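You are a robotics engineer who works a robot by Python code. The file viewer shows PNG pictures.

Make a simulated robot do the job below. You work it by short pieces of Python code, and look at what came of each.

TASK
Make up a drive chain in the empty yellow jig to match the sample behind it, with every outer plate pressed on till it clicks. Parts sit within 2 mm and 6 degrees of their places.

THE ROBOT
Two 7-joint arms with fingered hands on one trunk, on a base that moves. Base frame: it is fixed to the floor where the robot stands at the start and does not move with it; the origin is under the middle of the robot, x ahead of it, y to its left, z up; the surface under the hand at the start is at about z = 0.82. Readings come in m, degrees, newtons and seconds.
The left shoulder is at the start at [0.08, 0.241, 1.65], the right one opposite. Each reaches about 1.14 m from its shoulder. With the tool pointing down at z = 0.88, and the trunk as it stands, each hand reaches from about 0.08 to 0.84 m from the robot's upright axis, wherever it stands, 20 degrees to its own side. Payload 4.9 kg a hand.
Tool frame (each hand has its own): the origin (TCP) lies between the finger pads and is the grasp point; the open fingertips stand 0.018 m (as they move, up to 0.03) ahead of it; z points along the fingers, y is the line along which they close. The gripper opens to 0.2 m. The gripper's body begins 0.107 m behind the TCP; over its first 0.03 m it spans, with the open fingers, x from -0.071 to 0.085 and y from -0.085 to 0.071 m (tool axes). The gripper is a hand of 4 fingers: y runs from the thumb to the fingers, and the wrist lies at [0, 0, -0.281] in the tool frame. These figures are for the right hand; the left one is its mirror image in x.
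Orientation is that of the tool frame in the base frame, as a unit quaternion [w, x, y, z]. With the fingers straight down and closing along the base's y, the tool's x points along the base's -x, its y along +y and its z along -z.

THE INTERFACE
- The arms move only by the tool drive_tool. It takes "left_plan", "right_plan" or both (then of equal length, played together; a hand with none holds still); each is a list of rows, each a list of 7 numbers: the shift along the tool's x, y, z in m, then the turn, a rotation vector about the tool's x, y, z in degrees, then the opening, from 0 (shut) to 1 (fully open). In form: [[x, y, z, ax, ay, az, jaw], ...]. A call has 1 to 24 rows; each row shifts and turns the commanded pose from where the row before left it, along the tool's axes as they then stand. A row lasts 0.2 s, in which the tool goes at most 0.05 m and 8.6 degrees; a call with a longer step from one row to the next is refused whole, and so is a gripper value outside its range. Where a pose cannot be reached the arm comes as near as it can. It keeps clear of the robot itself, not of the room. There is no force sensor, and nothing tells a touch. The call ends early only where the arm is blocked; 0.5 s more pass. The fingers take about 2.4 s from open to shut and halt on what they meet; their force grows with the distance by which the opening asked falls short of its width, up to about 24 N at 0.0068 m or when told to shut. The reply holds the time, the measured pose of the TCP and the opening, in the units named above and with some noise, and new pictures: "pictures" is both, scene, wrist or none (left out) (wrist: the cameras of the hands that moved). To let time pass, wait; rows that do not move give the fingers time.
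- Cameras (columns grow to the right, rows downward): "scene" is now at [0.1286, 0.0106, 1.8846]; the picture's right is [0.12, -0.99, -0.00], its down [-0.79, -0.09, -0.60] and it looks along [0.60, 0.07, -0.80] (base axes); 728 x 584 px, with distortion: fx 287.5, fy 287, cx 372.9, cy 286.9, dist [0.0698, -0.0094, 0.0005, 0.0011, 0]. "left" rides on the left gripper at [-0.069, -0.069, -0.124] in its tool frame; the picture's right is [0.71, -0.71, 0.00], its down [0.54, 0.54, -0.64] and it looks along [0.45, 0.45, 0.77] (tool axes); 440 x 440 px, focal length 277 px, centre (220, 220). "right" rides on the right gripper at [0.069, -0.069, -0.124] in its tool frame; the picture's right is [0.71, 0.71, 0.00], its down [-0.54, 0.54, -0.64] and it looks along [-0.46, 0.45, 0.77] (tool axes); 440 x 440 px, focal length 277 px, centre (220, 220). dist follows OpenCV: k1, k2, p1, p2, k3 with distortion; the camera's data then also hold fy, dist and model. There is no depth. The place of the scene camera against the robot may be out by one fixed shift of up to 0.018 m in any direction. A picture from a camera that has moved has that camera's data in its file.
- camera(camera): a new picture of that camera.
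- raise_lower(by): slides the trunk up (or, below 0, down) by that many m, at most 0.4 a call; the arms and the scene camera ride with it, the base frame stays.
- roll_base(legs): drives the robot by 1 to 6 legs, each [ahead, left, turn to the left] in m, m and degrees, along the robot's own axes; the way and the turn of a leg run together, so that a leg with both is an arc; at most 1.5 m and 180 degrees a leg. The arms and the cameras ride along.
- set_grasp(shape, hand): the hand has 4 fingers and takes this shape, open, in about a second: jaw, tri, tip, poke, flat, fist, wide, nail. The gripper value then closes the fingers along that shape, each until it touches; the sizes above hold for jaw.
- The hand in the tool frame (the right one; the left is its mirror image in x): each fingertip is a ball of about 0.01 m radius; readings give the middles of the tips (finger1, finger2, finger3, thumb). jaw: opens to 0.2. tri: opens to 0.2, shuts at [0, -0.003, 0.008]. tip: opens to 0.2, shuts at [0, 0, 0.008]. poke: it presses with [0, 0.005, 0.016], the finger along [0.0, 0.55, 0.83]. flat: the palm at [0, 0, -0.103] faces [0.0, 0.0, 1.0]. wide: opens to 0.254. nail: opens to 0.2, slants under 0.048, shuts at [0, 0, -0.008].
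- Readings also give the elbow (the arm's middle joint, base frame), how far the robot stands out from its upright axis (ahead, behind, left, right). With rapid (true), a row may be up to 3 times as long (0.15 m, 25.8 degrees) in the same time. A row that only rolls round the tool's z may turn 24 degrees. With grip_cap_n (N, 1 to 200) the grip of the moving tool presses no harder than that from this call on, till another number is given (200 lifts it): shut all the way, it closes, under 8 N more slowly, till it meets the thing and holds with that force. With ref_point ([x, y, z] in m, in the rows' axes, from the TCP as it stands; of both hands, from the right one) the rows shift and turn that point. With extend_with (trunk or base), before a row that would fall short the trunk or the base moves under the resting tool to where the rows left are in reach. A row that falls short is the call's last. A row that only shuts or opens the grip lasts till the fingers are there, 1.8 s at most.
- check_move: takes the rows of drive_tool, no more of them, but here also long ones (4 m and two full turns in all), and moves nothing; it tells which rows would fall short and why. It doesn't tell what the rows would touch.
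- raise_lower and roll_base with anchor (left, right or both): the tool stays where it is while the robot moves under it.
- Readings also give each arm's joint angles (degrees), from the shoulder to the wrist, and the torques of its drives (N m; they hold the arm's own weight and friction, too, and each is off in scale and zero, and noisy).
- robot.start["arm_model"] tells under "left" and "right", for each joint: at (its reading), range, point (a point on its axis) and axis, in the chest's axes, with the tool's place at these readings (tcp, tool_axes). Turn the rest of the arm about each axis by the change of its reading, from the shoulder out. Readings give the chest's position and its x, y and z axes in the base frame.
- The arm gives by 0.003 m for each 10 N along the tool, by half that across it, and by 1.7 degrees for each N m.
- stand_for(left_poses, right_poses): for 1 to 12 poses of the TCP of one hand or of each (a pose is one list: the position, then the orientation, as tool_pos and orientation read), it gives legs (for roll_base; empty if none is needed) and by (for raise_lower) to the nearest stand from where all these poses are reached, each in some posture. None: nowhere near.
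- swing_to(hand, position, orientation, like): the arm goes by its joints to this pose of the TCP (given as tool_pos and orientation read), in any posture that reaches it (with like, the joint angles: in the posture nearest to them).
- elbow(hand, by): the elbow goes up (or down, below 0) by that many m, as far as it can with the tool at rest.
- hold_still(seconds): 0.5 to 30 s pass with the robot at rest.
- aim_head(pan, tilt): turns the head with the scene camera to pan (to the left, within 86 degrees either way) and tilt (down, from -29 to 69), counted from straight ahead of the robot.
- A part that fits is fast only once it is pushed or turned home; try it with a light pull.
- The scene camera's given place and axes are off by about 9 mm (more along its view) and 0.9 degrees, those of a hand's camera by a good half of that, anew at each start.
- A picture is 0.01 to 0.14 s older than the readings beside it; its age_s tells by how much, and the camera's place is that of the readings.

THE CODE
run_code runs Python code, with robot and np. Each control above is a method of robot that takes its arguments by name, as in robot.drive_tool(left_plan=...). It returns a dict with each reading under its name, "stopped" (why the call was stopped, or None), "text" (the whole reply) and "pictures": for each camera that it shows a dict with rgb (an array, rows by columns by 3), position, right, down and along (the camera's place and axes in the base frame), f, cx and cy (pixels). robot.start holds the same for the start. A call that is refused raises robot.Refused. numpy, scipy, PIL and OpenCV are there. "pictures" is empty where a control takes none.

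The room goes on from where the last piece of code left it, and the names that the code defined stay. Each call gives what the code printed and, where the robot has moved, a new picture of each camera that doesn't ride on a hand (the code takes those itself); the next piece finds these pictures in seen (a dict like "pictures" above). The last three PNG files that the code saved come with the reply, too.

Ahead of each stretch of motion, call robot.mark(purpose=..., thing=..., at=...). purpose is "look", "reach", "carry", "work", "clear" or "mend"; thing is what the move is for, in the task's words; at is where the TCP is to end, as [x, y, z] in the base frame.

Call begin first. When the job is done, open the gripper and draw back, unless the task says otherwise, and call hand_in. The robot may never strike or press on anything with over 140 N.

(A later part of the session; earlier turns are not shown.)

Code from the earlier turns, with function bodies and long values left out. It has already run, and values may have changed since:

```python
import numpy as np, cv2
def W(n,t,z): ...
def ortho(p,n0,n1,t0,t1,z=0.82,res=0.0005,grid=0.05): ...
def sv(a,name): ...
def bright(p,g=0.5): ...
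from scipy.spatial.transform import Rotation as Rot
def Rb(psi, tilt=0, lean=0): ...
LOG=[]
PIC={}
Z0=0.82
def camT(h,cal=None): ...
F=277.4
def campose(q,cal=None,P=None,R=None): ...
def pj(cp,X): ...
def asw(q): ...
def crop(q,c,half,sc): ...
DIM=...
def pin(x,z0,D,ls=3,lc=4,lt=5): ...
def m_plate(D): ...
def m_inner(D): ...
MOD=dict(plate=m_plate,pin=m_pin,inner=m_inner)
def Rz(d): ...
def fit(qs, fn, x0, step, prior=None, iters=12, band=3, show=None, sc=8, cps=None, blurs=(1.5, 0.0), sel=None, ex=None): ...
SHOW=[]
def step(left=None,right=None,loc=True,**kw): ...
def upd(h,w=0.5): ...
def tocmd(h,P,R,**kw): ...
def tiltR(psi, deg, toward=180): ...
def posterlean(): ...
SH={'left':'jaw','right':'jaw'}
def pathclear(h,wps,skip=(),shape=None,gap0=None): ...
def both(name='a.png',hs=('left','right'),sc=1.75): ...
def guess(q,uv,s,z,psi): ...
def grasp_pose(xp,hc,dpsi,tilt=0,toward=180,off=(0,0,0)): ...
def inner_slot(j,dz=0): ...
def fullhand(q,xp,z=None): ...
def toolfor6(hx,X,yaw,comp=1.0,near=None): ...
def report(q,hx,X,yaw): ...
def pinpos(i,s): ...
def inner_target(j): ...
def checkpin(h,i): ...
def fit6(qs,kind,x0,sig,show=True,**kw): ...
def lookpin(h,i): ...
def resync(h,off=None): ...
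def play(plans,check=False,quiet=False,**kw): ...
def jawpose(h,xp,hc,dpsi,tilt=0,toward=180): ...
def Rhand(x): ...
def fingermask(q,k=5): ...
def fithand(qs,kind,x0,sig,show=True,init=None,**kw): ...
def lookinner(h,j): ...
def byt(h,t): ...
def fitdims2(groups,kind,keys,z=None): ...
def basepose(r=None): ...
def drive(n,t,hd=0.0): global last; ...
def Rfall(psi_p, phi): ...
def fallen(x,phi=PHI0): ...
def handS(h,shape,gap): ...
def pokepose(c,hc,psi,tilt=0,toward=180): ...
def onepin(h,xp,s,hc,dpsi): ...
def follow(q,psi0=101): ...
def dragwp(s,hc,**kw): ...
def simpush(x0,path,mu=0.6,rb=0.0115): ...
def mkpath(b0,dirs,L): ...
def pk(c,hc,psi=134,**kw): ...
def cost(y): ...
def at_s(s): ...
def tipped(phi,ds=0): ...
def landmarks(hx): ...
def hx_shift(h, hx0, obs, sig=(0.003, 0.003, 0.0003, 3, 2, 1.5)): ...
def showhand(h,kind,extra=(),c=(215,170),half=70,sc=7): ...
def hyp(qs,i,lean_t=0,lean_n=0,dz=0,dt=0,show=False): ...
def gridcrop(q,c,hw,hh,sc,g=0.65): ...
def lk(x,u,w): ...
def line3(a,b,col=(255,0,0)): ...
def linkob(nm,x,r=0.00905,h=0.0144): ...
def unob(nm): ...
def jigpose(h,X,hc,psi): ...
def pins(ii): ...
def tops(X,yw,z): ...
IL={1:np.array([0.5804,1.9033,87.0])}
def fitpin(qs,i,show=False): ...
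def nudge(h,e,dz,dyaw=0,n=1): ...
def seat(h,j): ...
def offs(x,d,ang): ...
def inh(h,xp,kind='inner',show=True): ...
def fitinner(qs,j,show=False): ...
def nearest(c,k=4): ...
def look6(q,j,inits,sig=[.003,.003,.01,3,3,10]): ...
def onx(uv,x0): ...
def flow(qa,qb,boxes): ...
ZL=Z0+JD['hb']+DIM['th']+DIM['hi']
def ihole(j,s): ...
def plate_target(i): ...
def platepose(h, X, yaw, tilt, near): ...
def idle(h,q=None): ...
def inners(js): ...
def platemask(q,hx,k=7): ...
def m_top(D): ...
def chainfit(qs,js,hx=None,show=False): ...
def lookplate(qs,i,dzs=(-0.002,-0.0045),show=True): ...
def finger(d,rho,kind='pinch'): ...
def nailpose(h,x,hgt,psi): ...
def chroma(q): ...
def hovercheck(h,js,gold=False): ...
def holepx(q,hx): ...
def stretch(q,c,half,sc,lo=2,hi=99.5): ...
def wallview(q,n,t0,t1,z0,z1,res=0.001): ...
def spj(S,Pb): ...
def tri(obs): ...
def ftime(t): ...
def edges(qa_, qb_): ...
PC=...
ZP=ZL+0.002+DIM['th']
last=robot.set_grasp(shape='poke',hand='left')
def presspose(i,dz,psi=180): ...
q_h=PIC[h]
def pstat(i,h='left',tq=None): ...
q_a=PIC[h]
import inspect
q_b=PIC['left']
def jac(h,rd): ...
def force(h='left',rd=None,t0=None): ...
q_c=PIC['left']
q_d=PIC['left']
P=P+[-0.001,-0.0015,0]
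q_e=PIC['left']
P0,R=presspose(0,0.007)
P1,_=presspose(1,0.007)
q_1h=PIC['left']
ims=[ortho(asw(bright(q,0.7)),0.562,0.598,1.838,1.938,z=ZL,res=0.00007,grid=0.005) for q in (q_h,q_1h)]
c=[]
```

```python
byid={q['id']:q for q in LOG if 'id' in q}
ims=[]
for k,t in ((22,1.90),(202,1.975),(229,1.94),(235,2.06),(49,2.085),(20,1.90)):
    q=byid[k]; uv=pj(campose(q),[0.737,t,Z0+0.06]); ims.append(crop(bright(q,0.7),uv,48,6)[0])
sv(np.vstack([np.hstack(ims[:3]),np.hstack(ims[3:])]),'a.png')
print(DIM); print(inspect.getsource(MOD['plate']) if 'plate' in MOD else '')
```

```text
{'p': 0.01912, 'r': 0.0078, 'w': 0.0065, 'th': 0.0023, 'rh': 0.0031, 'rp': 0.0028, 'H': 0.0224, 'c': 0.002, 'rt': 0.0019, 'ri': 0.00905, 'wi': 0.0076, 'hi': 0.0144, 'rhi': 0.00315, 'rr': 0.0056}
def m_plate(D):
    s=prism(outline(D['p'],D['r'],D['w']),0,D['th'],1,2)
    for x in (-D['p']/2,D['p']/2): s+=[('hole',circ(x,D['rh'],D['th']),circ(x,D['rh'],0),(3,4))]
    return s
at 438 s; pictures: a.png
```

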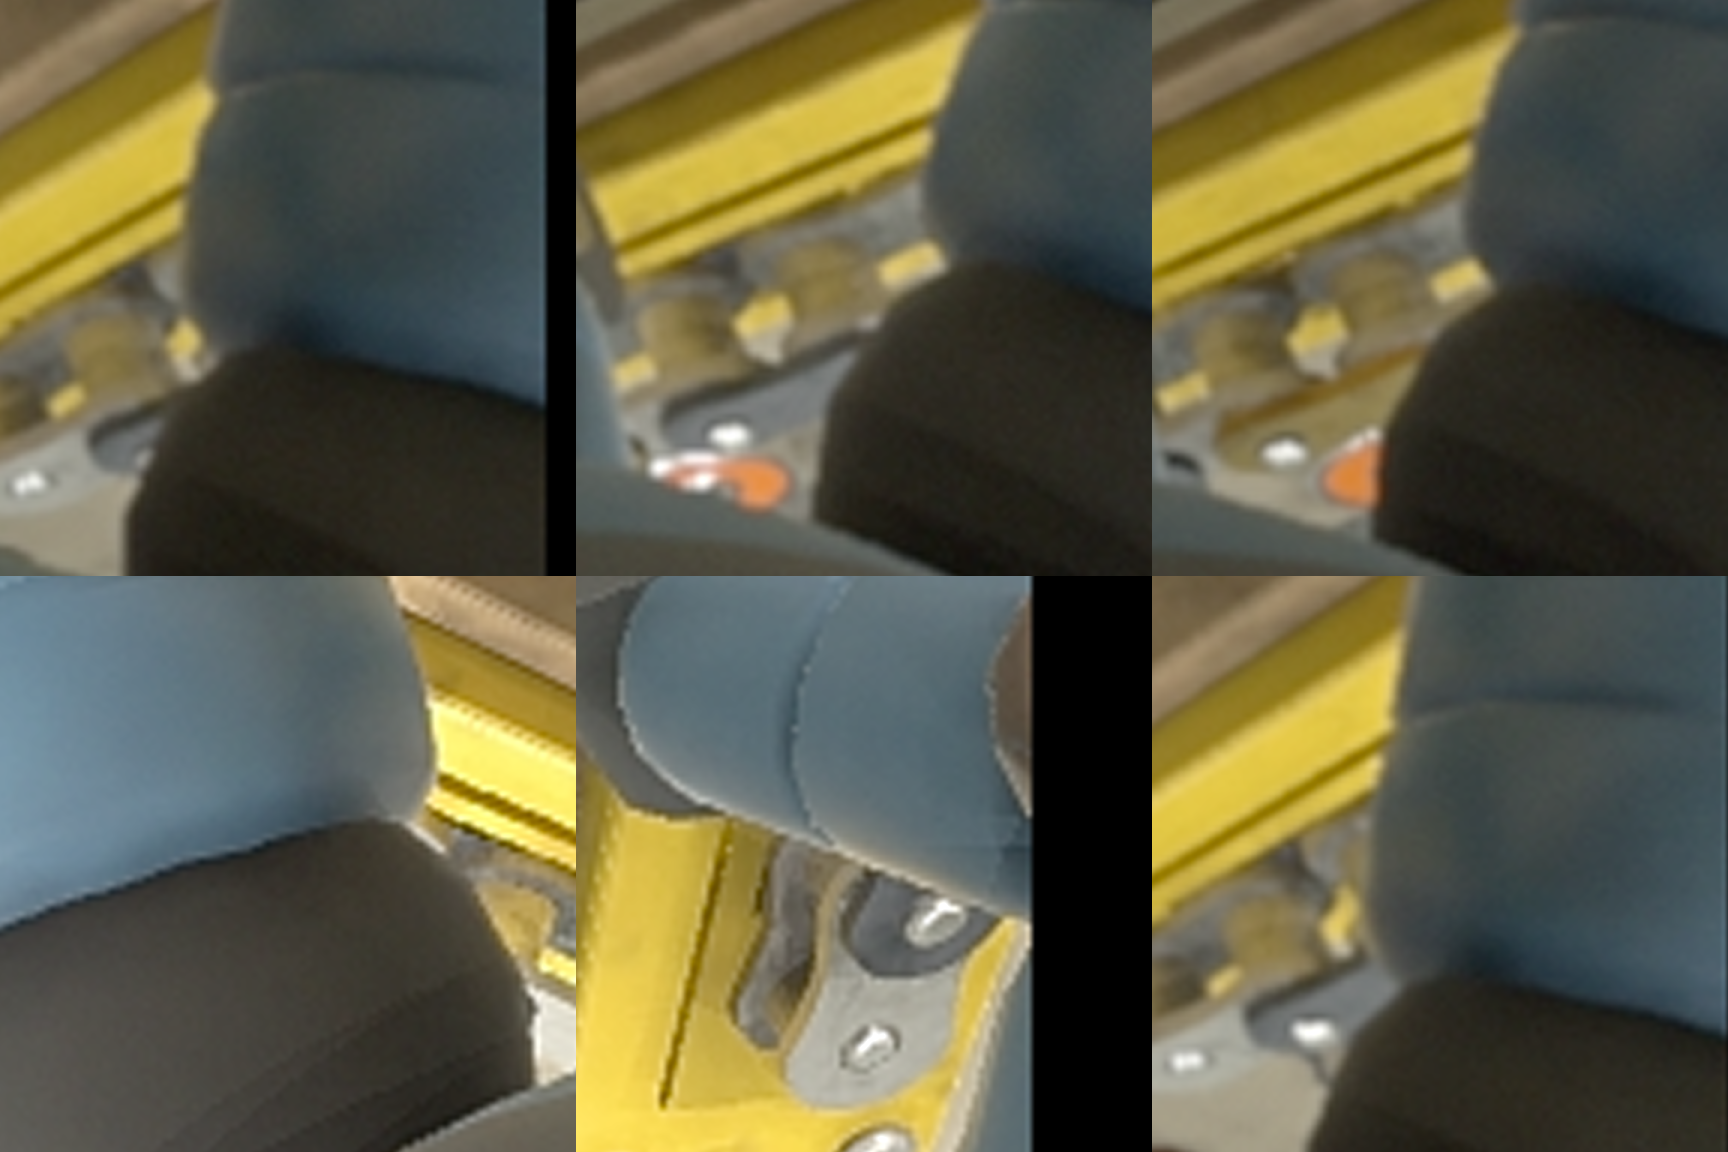

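```python
c=[]
for q in LOG:
    if 'P' not in q or 'rgb' not in q: continue
    cp=campose(q)
    for t in (1.885,1.923,1.961,2.0,2.037,2.075):
        X=np.array([0.737,t,Z0+0.063]); d=cp[1].T@(X-cp[0])
        if d[2]>0.05 and abs(d[0]/d[2])<0.73 and abs(d[1]/d[2])<0.73:
            uv=(220+277*d[:2]/d[2]).astype(int); pa=q['rgb'][max(0,uv[1]-22):uv[1]+22,max(0,uv[0]-22):uv[0]+22].astype(float)
            blue=np.mean((pa[...,2]>pa[...,0]+25)); yel=np.mean((pa[...,0]>pa[...,2]+60)); sd=pa.mean(2).std()
            if blue<0.1 and yel>0.1: c.append((round(float(np.linalg.norm(X-cp[0])),3),q['id'],q['h'],t,uv,(cp[0]-X).round(3)))
c.sort(key=lambda a:a[0])
seen_=set(); sel=[]
for a in c:
    key=(a[2],a[3],tuple((a[5]/0.02).round()))
    if key in seen_: continue
    seen_.add(key); sel.append(a)
for a in sel[:12]: print(a)
ims=[crop(bright(byid[a[1]],0.7),a[4],36,6)[0] for a in sel[:12]]
sv(np.vstack([np.hstack(ims[:4]),np.hstack(ims[4:8]),np.hstack(ims[8:12])]),'a.png')
```

```text
(0.253, 235, 'left', 2.075, array([ 71, 351]), array([-0.224, -0.067,  0.097]))
(0.255, 22, 'right', 1.885, array([382, 348]), array([-0.208,  0.114,  0.095]))
(0.257, 229, 'right', 1.923, array([362, 357]), array([-0.229,  0.062,  0.097]))
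(0.258, 201, 'right', 1.961, array([362, 356]), array([-0.23 ,  0.067,  0.096]))
(0.259, 23, 'right', 1.923, array([398, 275]), array([-0.208,  0.076,  0.135]))
(0.26, 228, 'right', 1.923, array([359, 351]), array([-0.23 ,  0.062,  0.102]))
(0.27, 108, 'left', 1.961, array([206, 376]), array([-0.252,  0.003,  0.098]))
(0.271, 117, 'left', 1.885, array([211, 371]), array([-0.253,  0.003,  0.097]))
(0.273, 23, 'right', 1.885, array([360, 300]), array([-0.208,  0.114,  0.135]))
(0.273, 108, 'left', 2.0, array([251, 377]), array([-0.252, -0.036,  0.098]))
(0.273, 117, 'left', 1.923, array([255, 371]), array([-0.253, -0.035,  0.097]))
(0.28, 108, 'left', 2.037, array([294, 378]), array([-0.252, -0.073,  0.098]))
at 438 s; pictures: a.png
```

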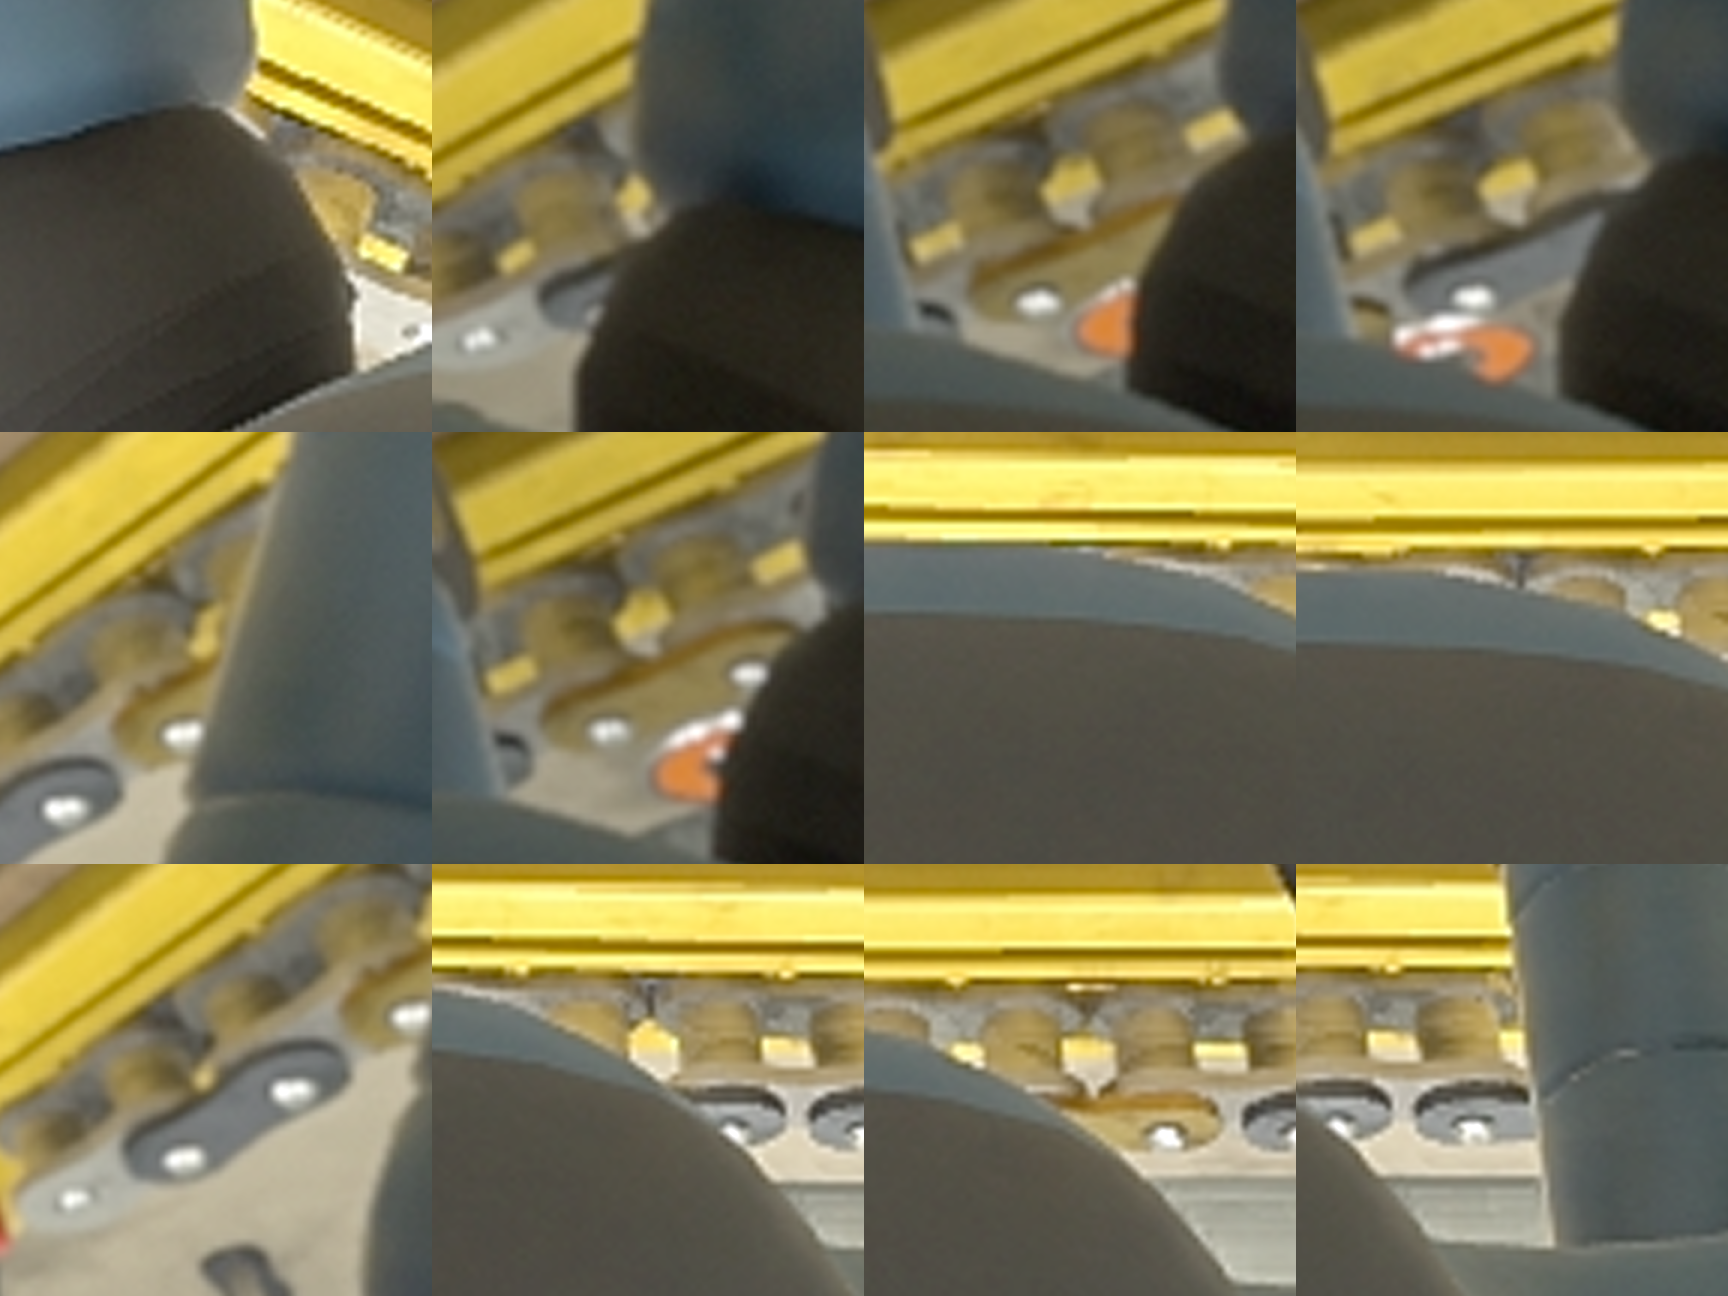

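```python
q=byid[49]; print(campose(q)[0])
ZS=Z0+0.065-0.0057
a=ortho(asw(bright(q,0.8)),0.715,0.755,2.065,2.135,z=ZS,res=0.00007,grid=0.005)
b=ortho(asw(bright(q_1h,0.8)),0.56,0.60,1.838,1.908,z=ZL,res=0.00007,grid=0.005)
sv(np.vstack([a[:570,:999],b[:570,:999]]),'a.png')
sv(np.hstack([crop(q,pj(campose(q),[0.737,2.09,ZS]),30,14)[0],crop(q_1h,pj(campose(q_1h),[0.58,1.878,ZL]),45,10)[0][:840,:840]]),'b.png')
```

```text
[0.8498 1.9751 1.0445]
at 438 s; pictures: a.png, b.png
```

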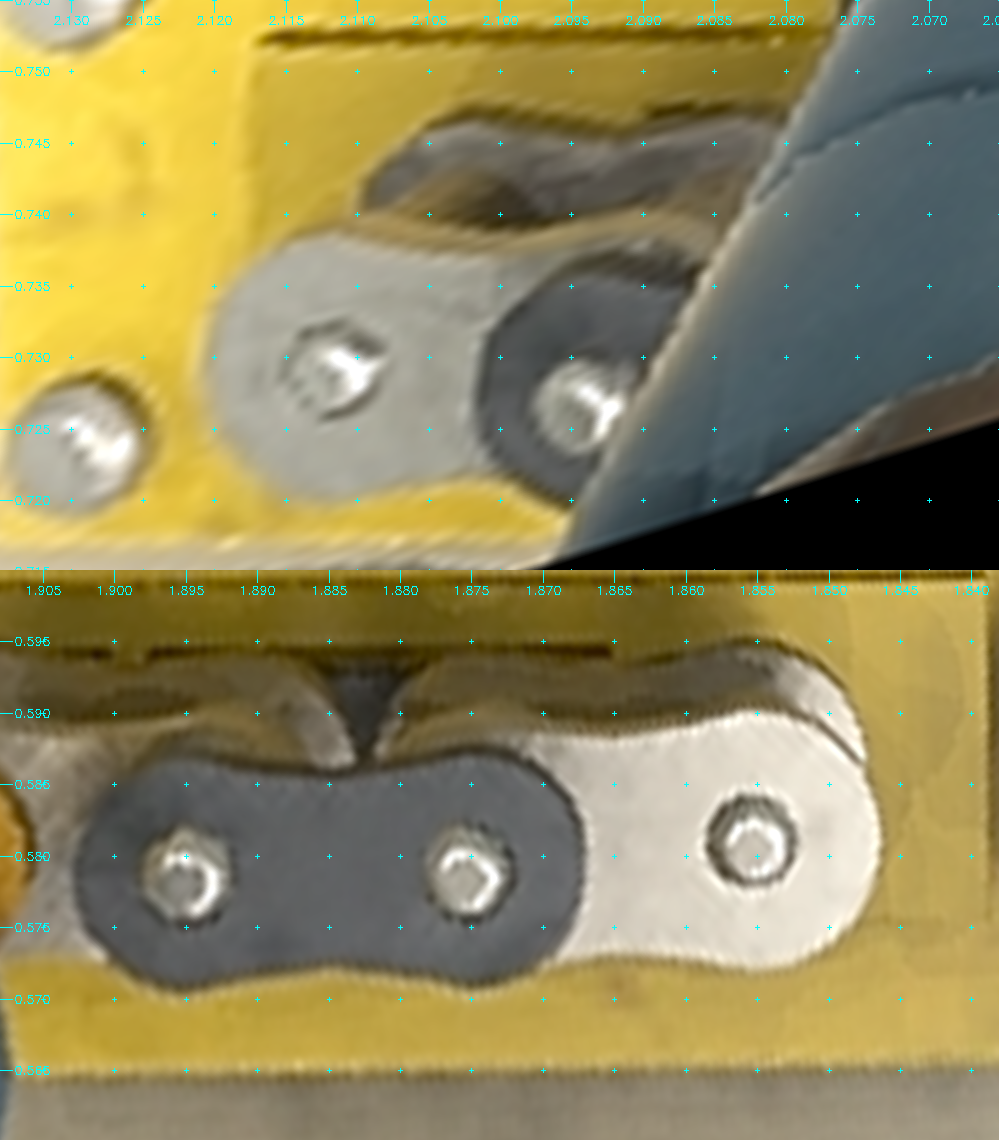

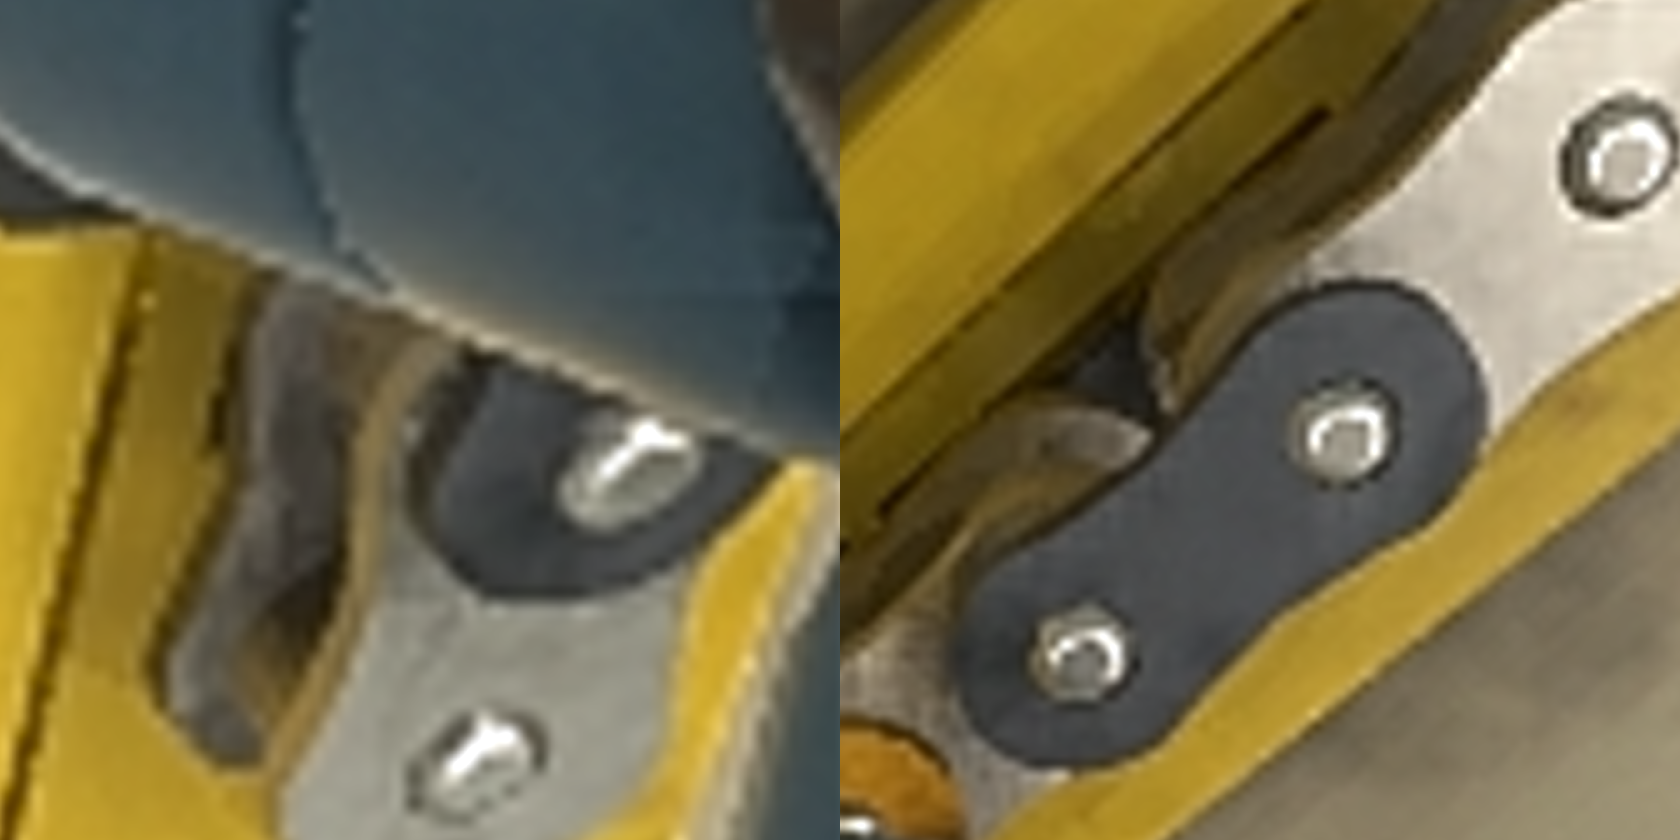

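```python
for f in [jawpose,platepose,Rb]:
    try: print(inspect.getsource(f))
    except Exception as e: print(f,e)
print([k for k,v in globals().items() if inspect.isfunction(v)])
for q in LOG[280:]:
    print(q.get('id'),q['h'],q['P'].round(4),round(float(np.degrees(np.arctan2(q['R'][1,0],q['R'][0,0])))),(np.array(q['tips'])*1e3).round(0).tolist())
```

```text
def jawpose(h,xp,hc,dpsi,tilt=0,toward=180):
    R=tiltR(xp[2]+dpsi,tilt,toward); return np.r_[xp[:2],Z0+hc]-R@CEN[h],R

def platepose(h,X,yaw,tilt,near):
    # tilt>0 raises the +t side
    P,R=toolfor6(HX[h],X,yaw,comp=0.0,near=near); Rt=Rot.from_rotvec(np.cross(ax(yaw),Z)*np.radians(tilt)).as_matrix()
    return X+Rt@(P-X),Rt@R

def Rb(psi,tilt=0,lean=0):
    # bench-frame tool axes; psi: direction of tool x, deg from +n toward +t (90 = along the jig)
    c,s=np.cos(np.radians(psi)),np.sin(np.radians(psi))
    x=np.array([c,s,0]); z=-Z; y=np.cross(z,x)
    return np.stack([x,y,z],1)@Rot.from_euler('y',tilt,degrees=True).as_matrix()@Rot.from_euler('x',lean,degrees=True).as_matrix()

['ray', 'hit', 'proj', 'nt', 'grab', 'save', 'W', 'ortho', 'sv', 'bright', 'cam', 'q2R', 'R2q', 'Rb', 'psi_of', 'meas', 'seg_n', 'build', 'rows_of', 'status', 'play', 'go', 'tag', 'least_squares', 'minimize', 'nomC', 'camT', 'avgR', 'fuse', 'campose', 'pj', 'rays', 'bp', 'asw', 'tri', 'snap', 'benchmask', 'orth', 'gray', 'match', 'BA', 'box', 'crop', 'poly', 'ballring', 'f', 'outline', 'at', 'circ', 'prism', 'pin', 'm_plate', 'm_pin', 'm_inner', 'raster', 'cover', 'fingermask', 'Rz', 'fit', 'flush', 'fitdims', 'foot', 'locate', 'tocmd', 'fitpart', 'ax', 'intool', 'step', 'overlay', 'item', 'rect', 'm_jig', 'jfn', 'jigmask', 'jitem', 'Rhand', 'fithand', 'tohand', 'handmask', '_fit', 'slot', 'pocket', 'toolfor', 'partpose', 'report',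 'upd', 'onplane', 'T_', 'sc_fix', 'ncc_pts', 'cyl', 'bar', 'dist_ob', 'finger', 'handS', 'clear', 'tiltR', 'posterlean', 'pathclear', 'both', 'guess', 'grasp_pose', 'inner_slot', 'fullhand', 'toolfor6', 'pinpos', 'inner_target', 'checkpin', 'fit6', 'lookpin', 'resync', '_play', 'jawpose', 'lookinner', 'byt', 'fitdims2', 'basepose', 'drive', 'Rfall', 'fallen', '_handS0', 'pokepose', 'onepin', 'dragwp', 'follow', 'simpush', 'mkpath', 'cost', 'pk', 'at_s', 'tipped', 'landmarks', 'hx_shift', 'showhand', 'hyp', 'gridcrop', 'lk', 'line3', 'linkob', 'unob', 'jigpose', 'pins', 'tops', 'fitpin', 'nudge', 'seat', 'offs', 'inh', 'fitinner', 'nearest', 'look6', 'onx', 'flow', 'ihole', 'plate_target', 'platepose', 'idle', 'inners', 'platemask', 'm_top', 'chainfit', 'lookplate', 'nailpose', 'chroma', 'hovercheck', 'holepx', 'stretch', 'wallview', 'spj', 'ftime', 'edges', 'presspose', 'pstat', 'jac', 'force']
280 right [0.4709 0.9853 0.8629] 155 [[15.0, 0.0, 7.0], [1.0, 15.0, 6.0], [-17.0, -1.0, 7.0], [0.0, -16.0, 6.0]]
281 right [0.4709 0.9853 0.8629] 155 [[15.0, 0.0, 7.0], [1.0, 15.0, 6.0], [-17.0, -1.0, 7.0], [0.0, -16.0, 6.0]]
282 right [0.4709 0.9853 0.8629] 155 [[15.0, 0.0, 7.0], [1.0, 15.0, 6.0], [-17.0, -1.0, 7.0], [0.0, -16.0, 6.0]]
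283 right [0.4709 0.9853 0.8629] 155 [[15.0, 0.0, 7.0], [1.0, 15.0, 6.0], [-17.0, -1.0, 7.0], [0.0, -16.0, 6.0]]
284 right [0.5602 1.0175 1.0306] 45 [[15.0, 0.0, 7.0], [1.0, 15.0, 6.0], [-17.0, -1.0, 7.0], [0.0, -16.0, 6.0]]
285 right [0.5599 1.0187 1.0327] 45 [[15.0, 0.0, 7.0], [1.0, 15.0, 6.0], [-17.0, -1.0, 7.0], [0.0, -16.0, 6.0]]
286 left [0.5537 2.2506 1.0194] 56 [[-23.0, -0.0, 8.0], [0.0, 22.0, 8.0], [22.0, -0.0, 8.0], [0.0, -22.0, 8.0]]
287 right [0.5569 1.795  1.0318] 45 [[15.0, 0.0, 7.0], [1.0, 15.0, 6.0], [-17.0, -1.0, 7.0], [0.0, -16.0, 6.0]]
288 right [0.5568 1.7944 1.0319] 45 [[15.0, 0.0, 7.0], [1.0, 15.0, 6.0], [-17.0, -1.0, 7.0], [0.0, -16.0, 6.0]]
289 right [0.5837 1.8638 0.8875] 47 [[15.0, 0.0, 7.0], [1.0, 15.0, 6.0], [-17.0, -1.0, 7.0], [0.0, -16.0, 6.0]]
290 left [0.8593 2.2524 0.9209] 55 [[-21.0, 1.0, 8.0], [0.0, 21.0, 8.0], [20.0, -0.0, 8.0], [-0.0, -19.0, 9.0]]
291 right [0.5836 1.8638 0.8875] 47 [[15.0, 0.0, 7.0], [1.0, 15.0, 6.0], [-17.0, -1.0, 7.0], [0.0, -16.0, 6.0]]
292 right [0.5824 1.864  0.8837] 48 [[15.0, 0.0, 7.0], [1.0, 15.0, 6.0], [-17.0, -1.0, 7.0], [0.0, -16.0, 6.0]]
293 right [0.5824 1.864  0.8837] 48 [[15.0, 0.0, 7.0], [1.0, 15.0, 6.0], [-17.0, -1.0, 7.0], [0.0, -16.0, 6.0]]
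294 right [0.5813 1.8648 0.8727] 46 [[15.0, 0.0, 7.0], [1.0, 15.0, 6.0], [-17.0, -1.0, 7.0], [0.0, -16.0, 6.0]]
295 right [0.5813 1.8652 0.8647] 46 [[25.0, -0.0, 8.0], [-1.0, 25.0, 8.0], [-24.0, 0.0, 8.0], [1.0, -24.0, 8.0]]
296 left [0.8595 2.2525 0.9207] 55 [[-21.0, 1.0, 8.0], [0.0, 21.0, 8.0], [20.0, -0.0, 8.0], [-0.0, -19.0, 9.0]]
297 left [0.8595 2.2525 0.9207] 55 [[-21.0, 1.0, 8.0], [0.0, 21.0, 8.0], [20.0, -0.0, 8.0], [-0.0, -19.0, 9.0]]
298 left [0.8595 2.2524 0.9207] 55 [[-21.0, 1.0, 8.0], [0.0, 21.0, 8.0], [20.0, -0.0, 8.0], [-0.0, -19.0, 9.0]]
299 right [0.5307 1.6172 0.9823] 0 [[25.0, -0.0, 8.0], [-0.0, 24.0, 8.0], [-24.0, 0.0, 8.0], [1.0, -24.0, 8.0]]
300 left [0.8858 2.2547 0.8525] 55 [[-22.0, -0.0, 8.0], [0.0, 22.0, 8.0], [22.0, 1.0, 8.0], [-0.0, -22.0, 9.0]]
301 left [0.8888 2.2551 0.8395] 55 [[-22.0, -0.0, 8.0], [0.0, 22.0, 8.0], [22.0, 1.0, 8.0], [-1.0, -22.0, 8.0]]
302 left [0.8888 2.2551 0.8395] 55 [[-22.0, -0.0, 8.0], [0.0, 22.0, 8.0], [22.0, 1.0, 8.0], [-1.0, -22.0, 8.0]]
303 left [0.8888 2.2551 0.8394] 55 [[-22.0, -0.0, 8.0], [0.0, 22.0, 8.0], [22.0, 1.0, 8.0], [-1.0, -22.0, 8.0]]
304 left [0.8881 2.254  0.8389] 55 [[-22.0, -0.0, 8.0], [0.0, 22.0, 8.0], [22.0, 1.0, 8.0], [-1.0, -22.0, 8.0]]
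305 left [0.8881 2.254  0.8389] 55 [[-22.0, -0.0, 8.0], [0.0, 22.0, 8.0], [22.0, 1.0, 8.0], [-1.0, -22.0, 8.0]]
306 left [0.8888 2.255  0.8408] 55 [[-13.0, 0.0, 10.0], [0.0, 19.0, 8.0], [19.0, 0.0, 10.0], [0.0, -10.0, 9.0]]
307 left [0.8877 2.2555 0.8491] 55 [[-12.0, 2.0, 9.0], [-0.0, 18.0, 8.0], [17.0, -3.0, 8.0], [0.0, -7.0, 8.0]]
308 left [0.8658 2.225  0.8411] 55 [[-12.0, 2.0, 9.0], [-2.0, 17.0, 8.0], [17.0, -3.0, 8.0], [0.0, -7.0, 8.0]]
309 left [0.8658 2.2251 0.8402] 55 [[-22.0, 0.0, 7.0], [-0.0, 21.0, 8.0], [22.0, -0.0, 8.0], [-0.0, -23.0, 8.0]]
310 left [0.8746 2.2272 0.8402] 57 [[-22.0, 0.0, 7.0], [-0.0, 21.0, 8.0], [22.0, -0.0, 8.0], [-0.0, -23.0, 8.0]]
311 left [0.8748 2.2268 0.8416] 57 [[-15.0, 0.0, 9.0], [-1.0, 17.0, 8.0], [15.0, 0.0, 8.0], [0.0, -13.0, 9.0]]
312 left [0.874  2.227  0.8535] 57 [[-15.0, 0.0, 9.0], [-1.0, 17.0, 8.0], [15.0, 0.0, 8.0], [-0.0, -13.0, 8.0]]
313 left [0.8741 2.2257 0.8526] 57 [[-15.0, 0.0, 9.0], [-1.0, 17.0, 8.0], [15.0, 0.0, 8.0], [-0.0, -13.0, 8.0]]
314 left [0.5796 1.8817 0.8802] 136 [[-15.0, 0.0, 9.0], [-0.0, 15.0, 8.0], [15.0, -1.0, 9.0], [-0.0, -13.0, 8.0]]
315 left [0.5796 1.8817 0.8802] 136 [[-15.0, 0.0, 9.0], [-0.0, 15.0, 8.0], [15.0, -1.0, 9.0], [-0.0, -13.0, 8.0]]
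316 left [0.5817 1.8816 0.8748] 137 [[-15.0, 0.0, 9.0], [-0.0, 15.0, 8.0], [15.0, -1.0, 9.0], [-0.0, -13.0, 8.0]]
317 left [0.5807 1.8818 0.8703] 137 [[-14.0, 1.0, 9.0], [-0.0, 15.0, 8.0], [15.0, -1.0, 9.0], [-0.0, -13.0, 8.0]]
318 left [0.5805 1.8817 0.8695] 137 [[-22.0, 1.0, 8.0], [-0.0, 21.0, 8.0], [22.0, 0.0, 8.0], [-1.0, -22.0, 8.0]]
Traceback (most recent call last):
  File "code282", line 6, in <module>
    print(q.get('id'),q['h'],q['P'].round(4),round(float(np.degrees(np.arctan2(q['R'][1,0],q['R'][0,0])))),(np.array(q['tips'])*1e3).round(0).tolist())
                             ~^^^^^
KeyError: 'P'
at 438 s; pictures: none, as the robot has not moved
```

```python
def relab(sh,off): return [(k,a,b,(tuple(v+off for v in l) if isinstance(l,tuple) else l+off)) for k,a,b,l in sh]
def jointfit(q,i,x0=None,show=True,z0=0.002):
    Ls=[IL[i],IL[i+1]]; zi=inner_slot(0)[2]; c=PC[i]
    shi=m_inner(DIM); shp=relab(m_plate(DIM),12)
    pinsh=relab([x for pr in zip(pin(-DIM['p']/2,DIM['H']-0.0025,DIM),pin(DIM['p']/2,DIM['H']-0.0025,DIM)) for x in pr],17)
    yaw=plate_target_q(i)
    def fn(x,_):
        s=np.r_[x[0],x[1],0]
        return [(shi,np.r_[Ls[0][:2],zi]+s,Rz(Ls[0][2])),(relab(shi,6),np.r_[Ls[1][:2],zi]+s,Rz(Ls[1][2])),
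                (shp,np.r_[c[0]+x[2],c[1]+x[3],ZL+x[4]]+s,Rot.from_rotvec(np.radians([-x[6],x[5],0])).as_matrix()@Rz(yaw))]
    x0=np.array([0,0,0,0,z0,0,0.]) if x0 is None else x0
    ex=[thumbmask(q)]
    x,sd,rms=fit([q],fn,x0,[2e-4]*5+[0.8]*2,prior=lambda x:(x-[0,0,0,0,.0015,0,0])/[.001,.001,.00012,.00012,.003,1,6],show=show,blurs=(0.6,0),band=2,ex=ex)
    print('shift',(x[:2]*1e3).round(2),'plate off',(x[2:4]*1e3).round(2),'underside %.2f +-%.2f'%(x[4]*1e3,sd[4]*1e3),'lean',x[5:].round(1),sd[5:].round(1),'rms %.1f'%rms); return x
def plate_target_q(i):
    a=ihole(i,1); b=ihole(i+1,-1); d=b-a; return np.degrees(np.arctan2(d[1],d[0]))
def thumbmask(q):
    m=np.zeros((440,440),np.uint8); cp=camT(q['h'])
    if SH[q['h']]=='poke':
        tip=np.array(q['tips'][3])+[0.0014,0.0014,0]
        for s in np.linspace(0,0.06,13):
            X=tip-s*np.array([0,0.55,0.83]); uv=pj(cp,X); r=0.0118*F/((X-cp[0])@cp[1][:,2]); cv2.circle(m,(int(uv[0]),int(uv[1])),int(r),1,-1)
    return m>0
SHOW.clear(); JF={}
for nm,q in (('h',q_h),('a',q_a),('b',q_b),('c',q_c),('d',q_d),('e',q_e),('after',q_1h)):
    print(nm,end=' '); JF[nm]=jointfit(q,0)
sv(np.hstack([SHOW[k] for k in (0,2,5,6)]),'a.png')
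```

```text
h shift [-0.49  0.39] plate off [ 0.01 -0.12] underside 0.77 +-0.26 lean [0.2 1.5] [0.9 0.7] rms 12.3
a shift [-0.35  0.96] plate off [ 0.02 -0.04] underside -0.22 +-0.26 lean [0.1 1.5] [0.9 0.7] rms 12.3
b shift [-0.28  1.11] plate off [ 0.02 -0.04] underside -0.42 +-0.28 lean [-0.2  1.8] [0.9 0.8] rms 12.0
c shift [-0.33  1.08] plate off [ 0.02 -0.02] underside -0.80 +-0.32 lean [-0.   2.4] [0.9 1. ] rms 12.3
d shift [-0.31  1.17] plate off [ 0.   -0.03] underside -1.15 +-0.29 lean [-0.   2.3] [0.9 0.8] rms 12.7
e shift [-0.26  1.13] plate off [-0.01 -0.08] underside -0.94 +-0.27 lean [0.  1.8] [0.9 0.7] rms 12.4
after shift [-0.17  0.38] plate off [ 0.1  -0.09] underside 0.72 +-0.20 lean [0.9 0.5] [0.6 0.5] rms 12.8
at 438 s; pictures: a.png
```

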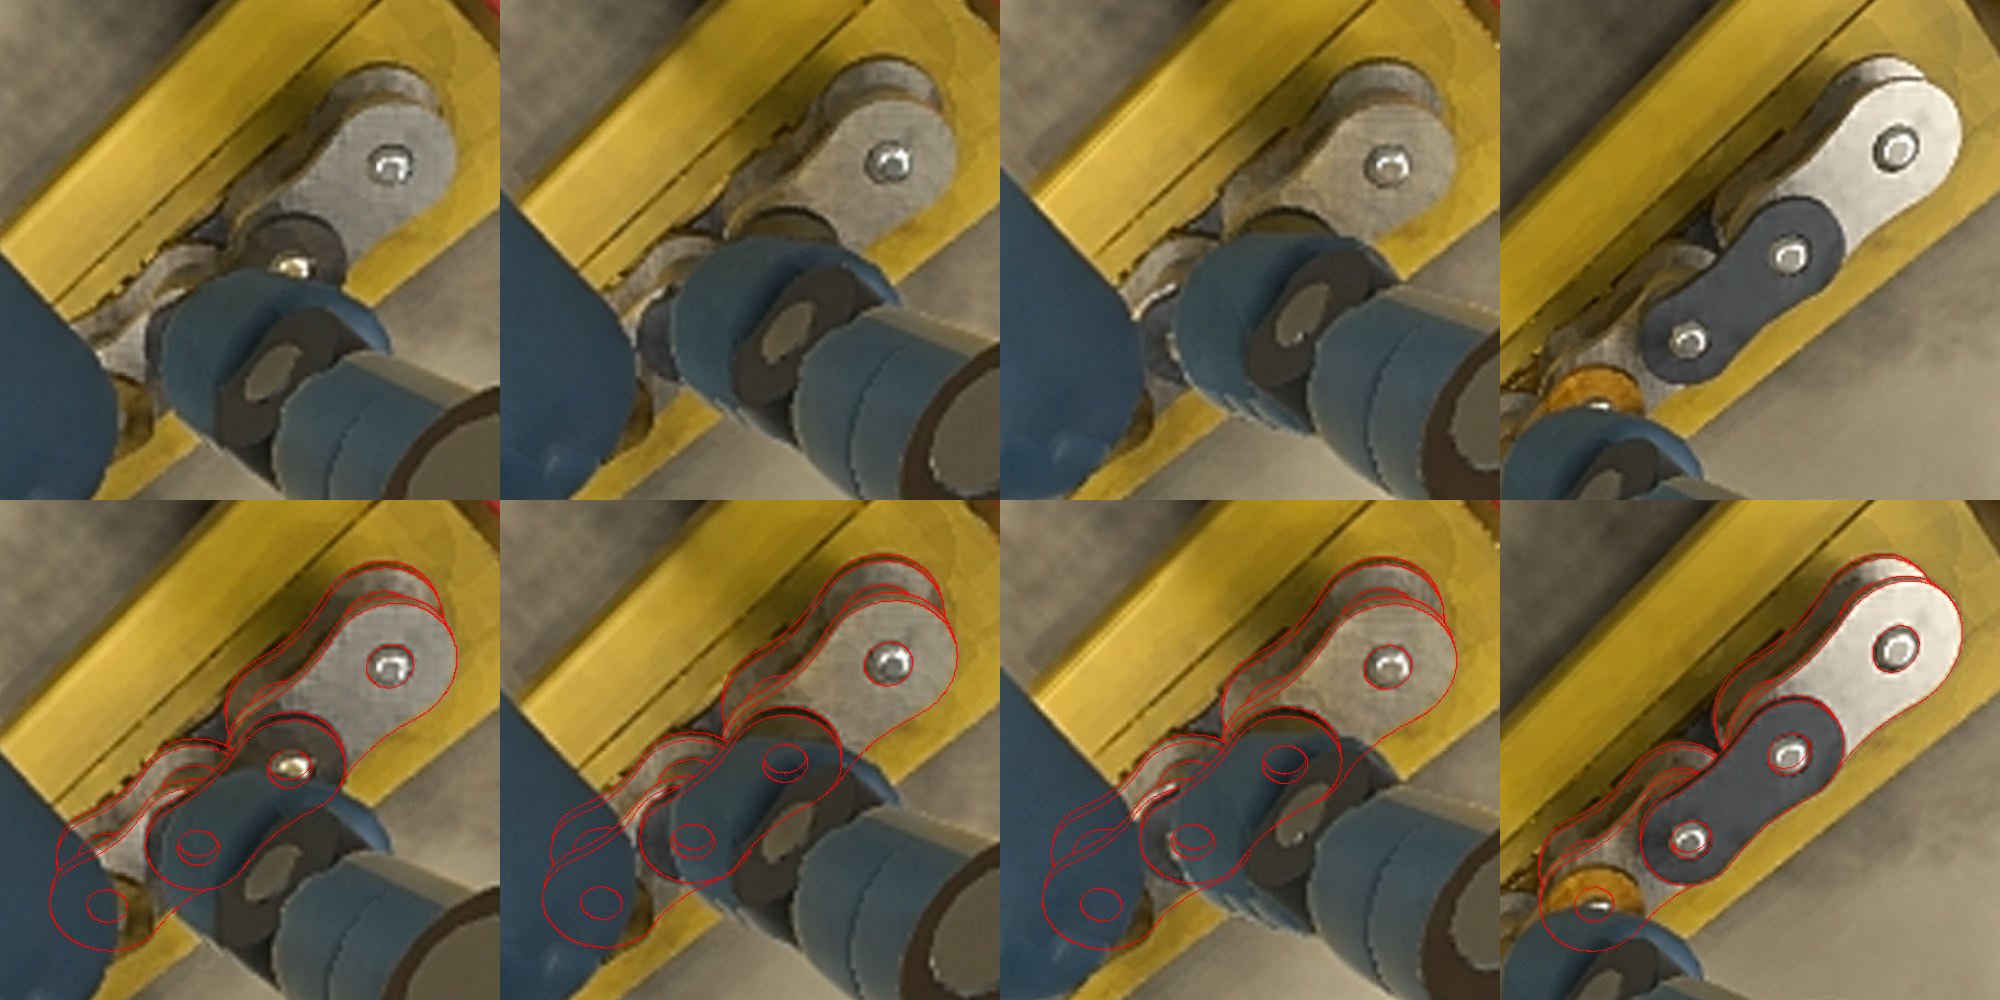

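```python
ims=[]
for k in (312,300,287):
    q=byid[k]; ims.append(crop(bright(q,0.6),(220,200),75,4)[0])
nl=[q for q in LOG if 'tips' in q and 'P' in q and abs(q['tips'][3][2]+0.008)<0.003]
print([(q['id'],q['h'],(np.array(q['tips'][3])*1e3).round().tolist()) for q in nl][:60])
row2=[crop(bright(q,0.6),(220,220),100,3)[0] for q in (nl[0],nl[len(nl)//2],q_1h)]
sv(np.vstack([np.hstack(ims),np.hstack(row2)]),'a.png')
```

```text
[(0, 'right', [-0.0, -23.0, -8.0]), (1, 'left', [0.0, -24.0, -8.0]), (184, 'right', [0.0, -23.0, -8.0]), (185, 'right', [0.0, -23.0, -8.0]), (186, 'right', [0.0, -23.0, -8.0]), (187, 'right', [0.0, -23.0, -8.0]), (188, 'right', [0.0, -23.0, -8.0]), (189, 'right', [-0.0, -14.0, -8.0]), (190, 'right', [-0.0, -14.0, -8.0]), (191, 'right', [-0.0, -14.0, -8.0]), (194, 'right', [-0.0, -14.0, -8.0]), (195, 'right', [-0.0, -14.0, -8.0]), (196, 'right', [-0.0, -14.0, -8.0]), (197, 'right', [-0.0, -14.0, -8.0]), (198, 'right', [-0.0, -14.0, -8.0]), (199, 'right', [-0.0, -14.0, -8.0]), (200, 'right', [-0.0, -14.0, -8.0]), (201, 'right', [-0.0, -14.0, -8.0]), (202, 'right', [-1.0, -23.0, -8.0]), (203, 'right', [-0.0, -19.0, -8.0]), (204, 'left', [-0.0, -21.0, -9.0]), (205, 'left', [-0.0, -21.0, -9.0]), (206, 'left', [-0.0, -21.0, -9.0]), (207, 'right', [-0.0, -19.0, -8.0]), (208, 'right', [-0.0, -19.0, -8.0]), (209, 'right', [-0.0, -19.0, -8.0]), (210, 'left', [-0.0, -21.0, -8.0]), (211, 'left', [-0.0, -21.0, -8.0]), (212, 'right', [-0.0, -14.0, -8.0]), (213, 'left', [0.0, -13.0, -7.0]), (214, 'right', [0.0, -14.0, -7.0]), (215, 'left', [1.0, -14.0, -7.0]), (216, 'left', [1.0, -14.0, -7.0]), (217, 'left', [1.0, -14.0, -7.0]), (218, 'left', [1.0, -14.0, -7.0]), (219, 'right', [0.0, -14.0, -7.0]), (220, 'right', [0.0, -14.0, -7.0]), (221, 'right', [0.0, -14.0,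 -7.0]), (222, 'right', [0.0, -14.0, -7.0]), (223, 'right', [0.0, -14.0, -7.0]), (224, 'right', [0.0, -14.0, -7.0]), (225, 'right', [0.0, -14.0, -7.0]), (226, 'left', [-0.0, -13.0, -7.0]), (227, 'right', [0.0, -14.0, -7.0]), (228, 'right', [0.0, -14.0, -7.0]), (229, 'right', [0.0, -14.0, -7.0]), (230, 'right', [0.0, -24.0, -8.0]), (231, 'right', [0.0, -24.0, -8.0]), (232, 'left', [-0.0, -12.0, -8.0]), (233, 'left', [-0.0, -12.0, -8.0]), (234, 'left', [-0.0, -12.0, -8.0]), (235, 'left', [-0.0, -12.0, -8.0]), (236, 'left', [-0.0, -22.0, -8.0])]
at 438 s; pictures: a.png
```

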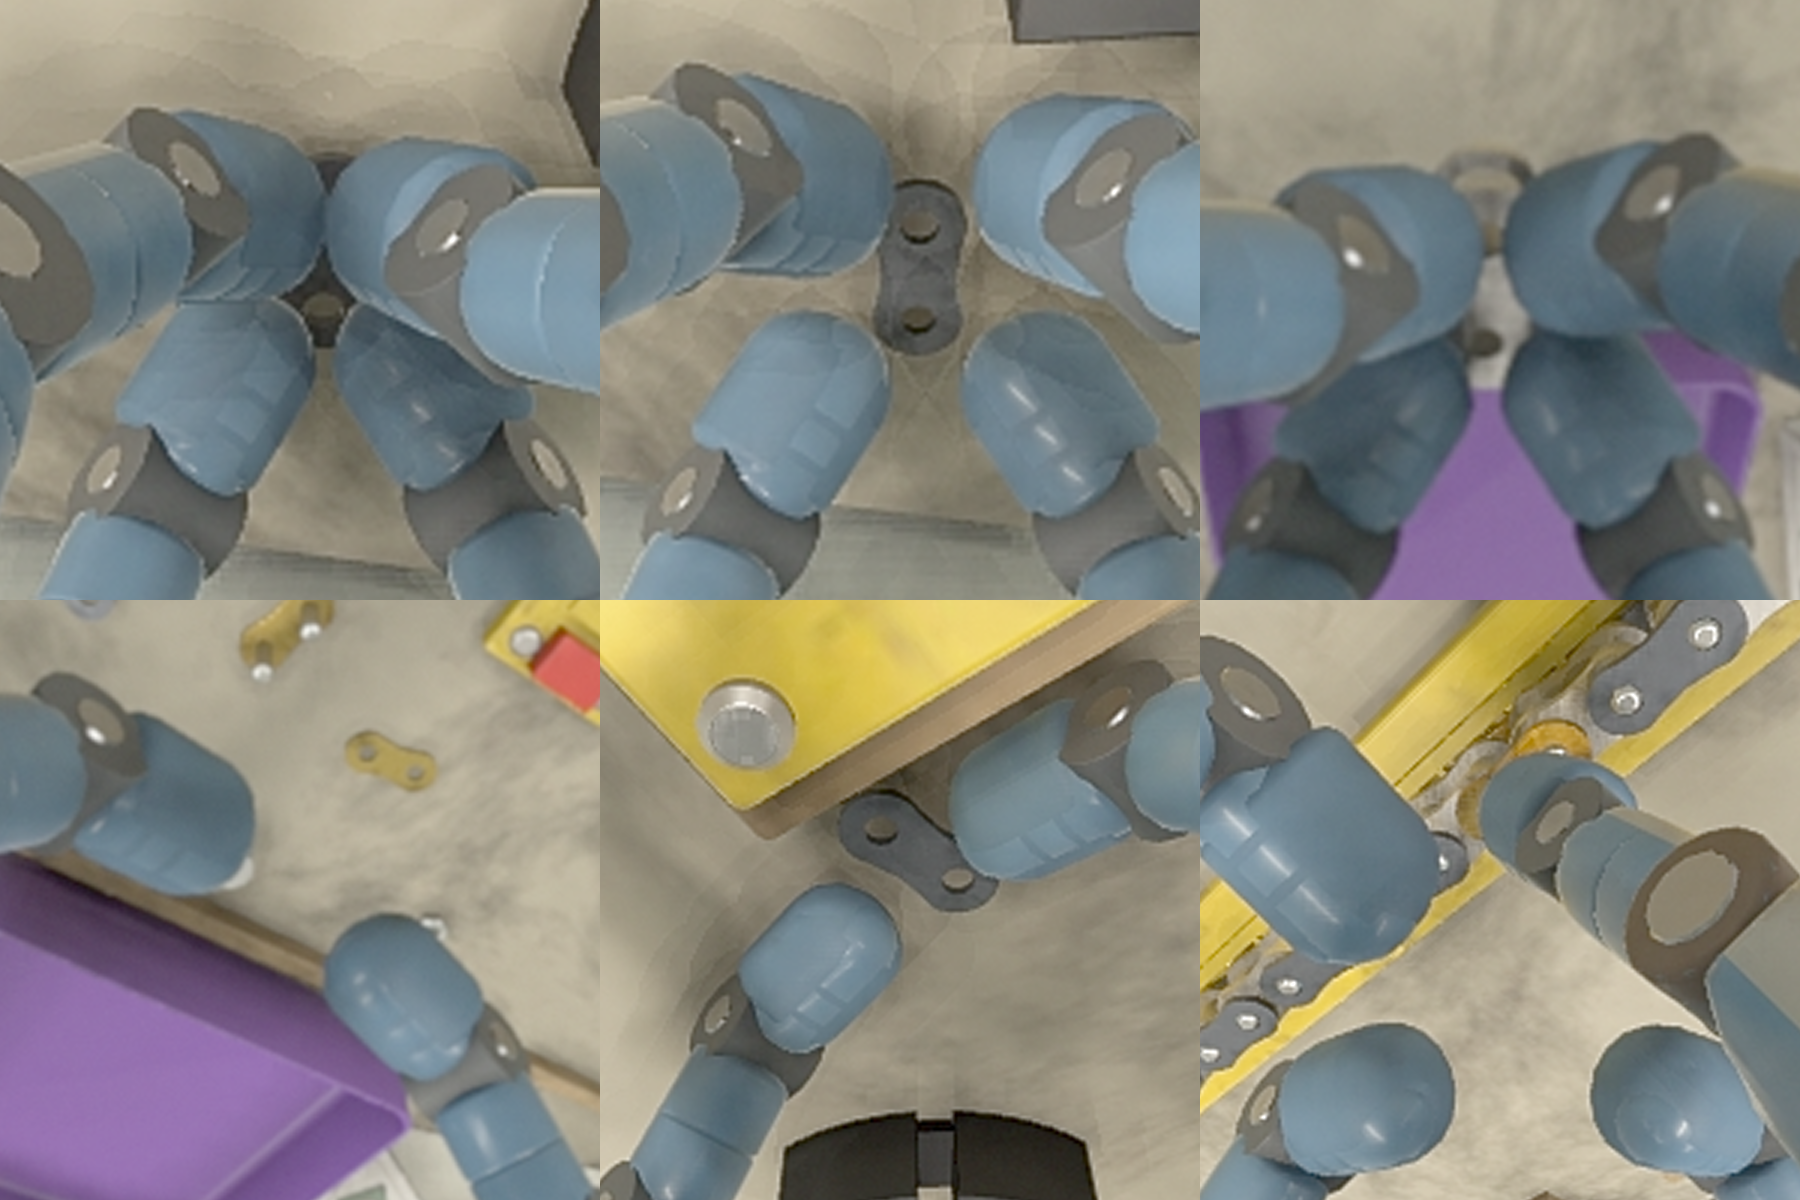

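```python
upd('left',0.5); tq0=np.array(last['left_joint torques'])
j0=jointfit(q_1h,1,show=False)
robot.mark(purpose='work',thing='gold outer plate',at=list(W(PC[1][0],PC[1][1],ZP+0.017)))
Pa,R=presspose(1,0.0); Pb,_=presspose(1,-0.0195)
step(left=[tocmd('left',Pa+[0,0.0012,0],R,n=2),tocmd('left',Pb+[-0.001,0.0,0],R,n=4)])
q1=[q_1h,PIC['left']]; pstat(1); print(force()[0].round(1)); SHOW.clear(); j=jointfit(q1[-1],1)
ims=[ortho(asw(bright(q,0.7)),0.562,0.598,1.876,1.946,z=ZL,res=0.00008,grid=0.005) for q in q1]
sv(np.hstack(ims),'a.png')
```

```text
shift [-0.09 -0.2 ] plate off [ 0.01 -0.01] underside 0.21 +-0.33 lean [0.2 4.4] [0.9 1. ] rms 13.7
t 439.5 chest z 1.416
left p [0.5783 1.9137 0.8645] err mm [-0.4 -7.3 14.3] psi 179.9 rot err [-0.76 -0.27  0.1 ] gap 0.0 q [23.2, 51.3, -93.9, 103.2, 51.1, -94.8, 169.1]
    tips [[-0.0349, -0.0003, -0.0388], [0.0001, 0.034, -0.0389], [0.0334, -0.0001, -0.0388], [0.0001, 0.0072, 0.004]]
left located n 57 med 0.35 corr [ 1.44  0.42  0.22 -0.02  0.03 -0.11] P [0.5802 1.9144 0.8644] P-cmd [ 1.56 -6.65 14.21] [-0.73 -0.16  0.01]
tip vs plate mid [-1.6  0.2] tip over inner top 15.30 TCP 19.35 arm gives 14.55 mm = 48 N thumb [0.1 7.2 4. ] dtorque [  5.2  -7.6 -14.1 -13.   -0.8  -3.3   0.1]
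[  1.5  11.3 -37.4]
shift [-0.1  -0.02] plate off [ 0.01 -0.01] underside 0.31 +-0.31 lean [0. 2.] [0.8 0.9] rms 12.4
at 440 s; pictures: scene, a.png
```

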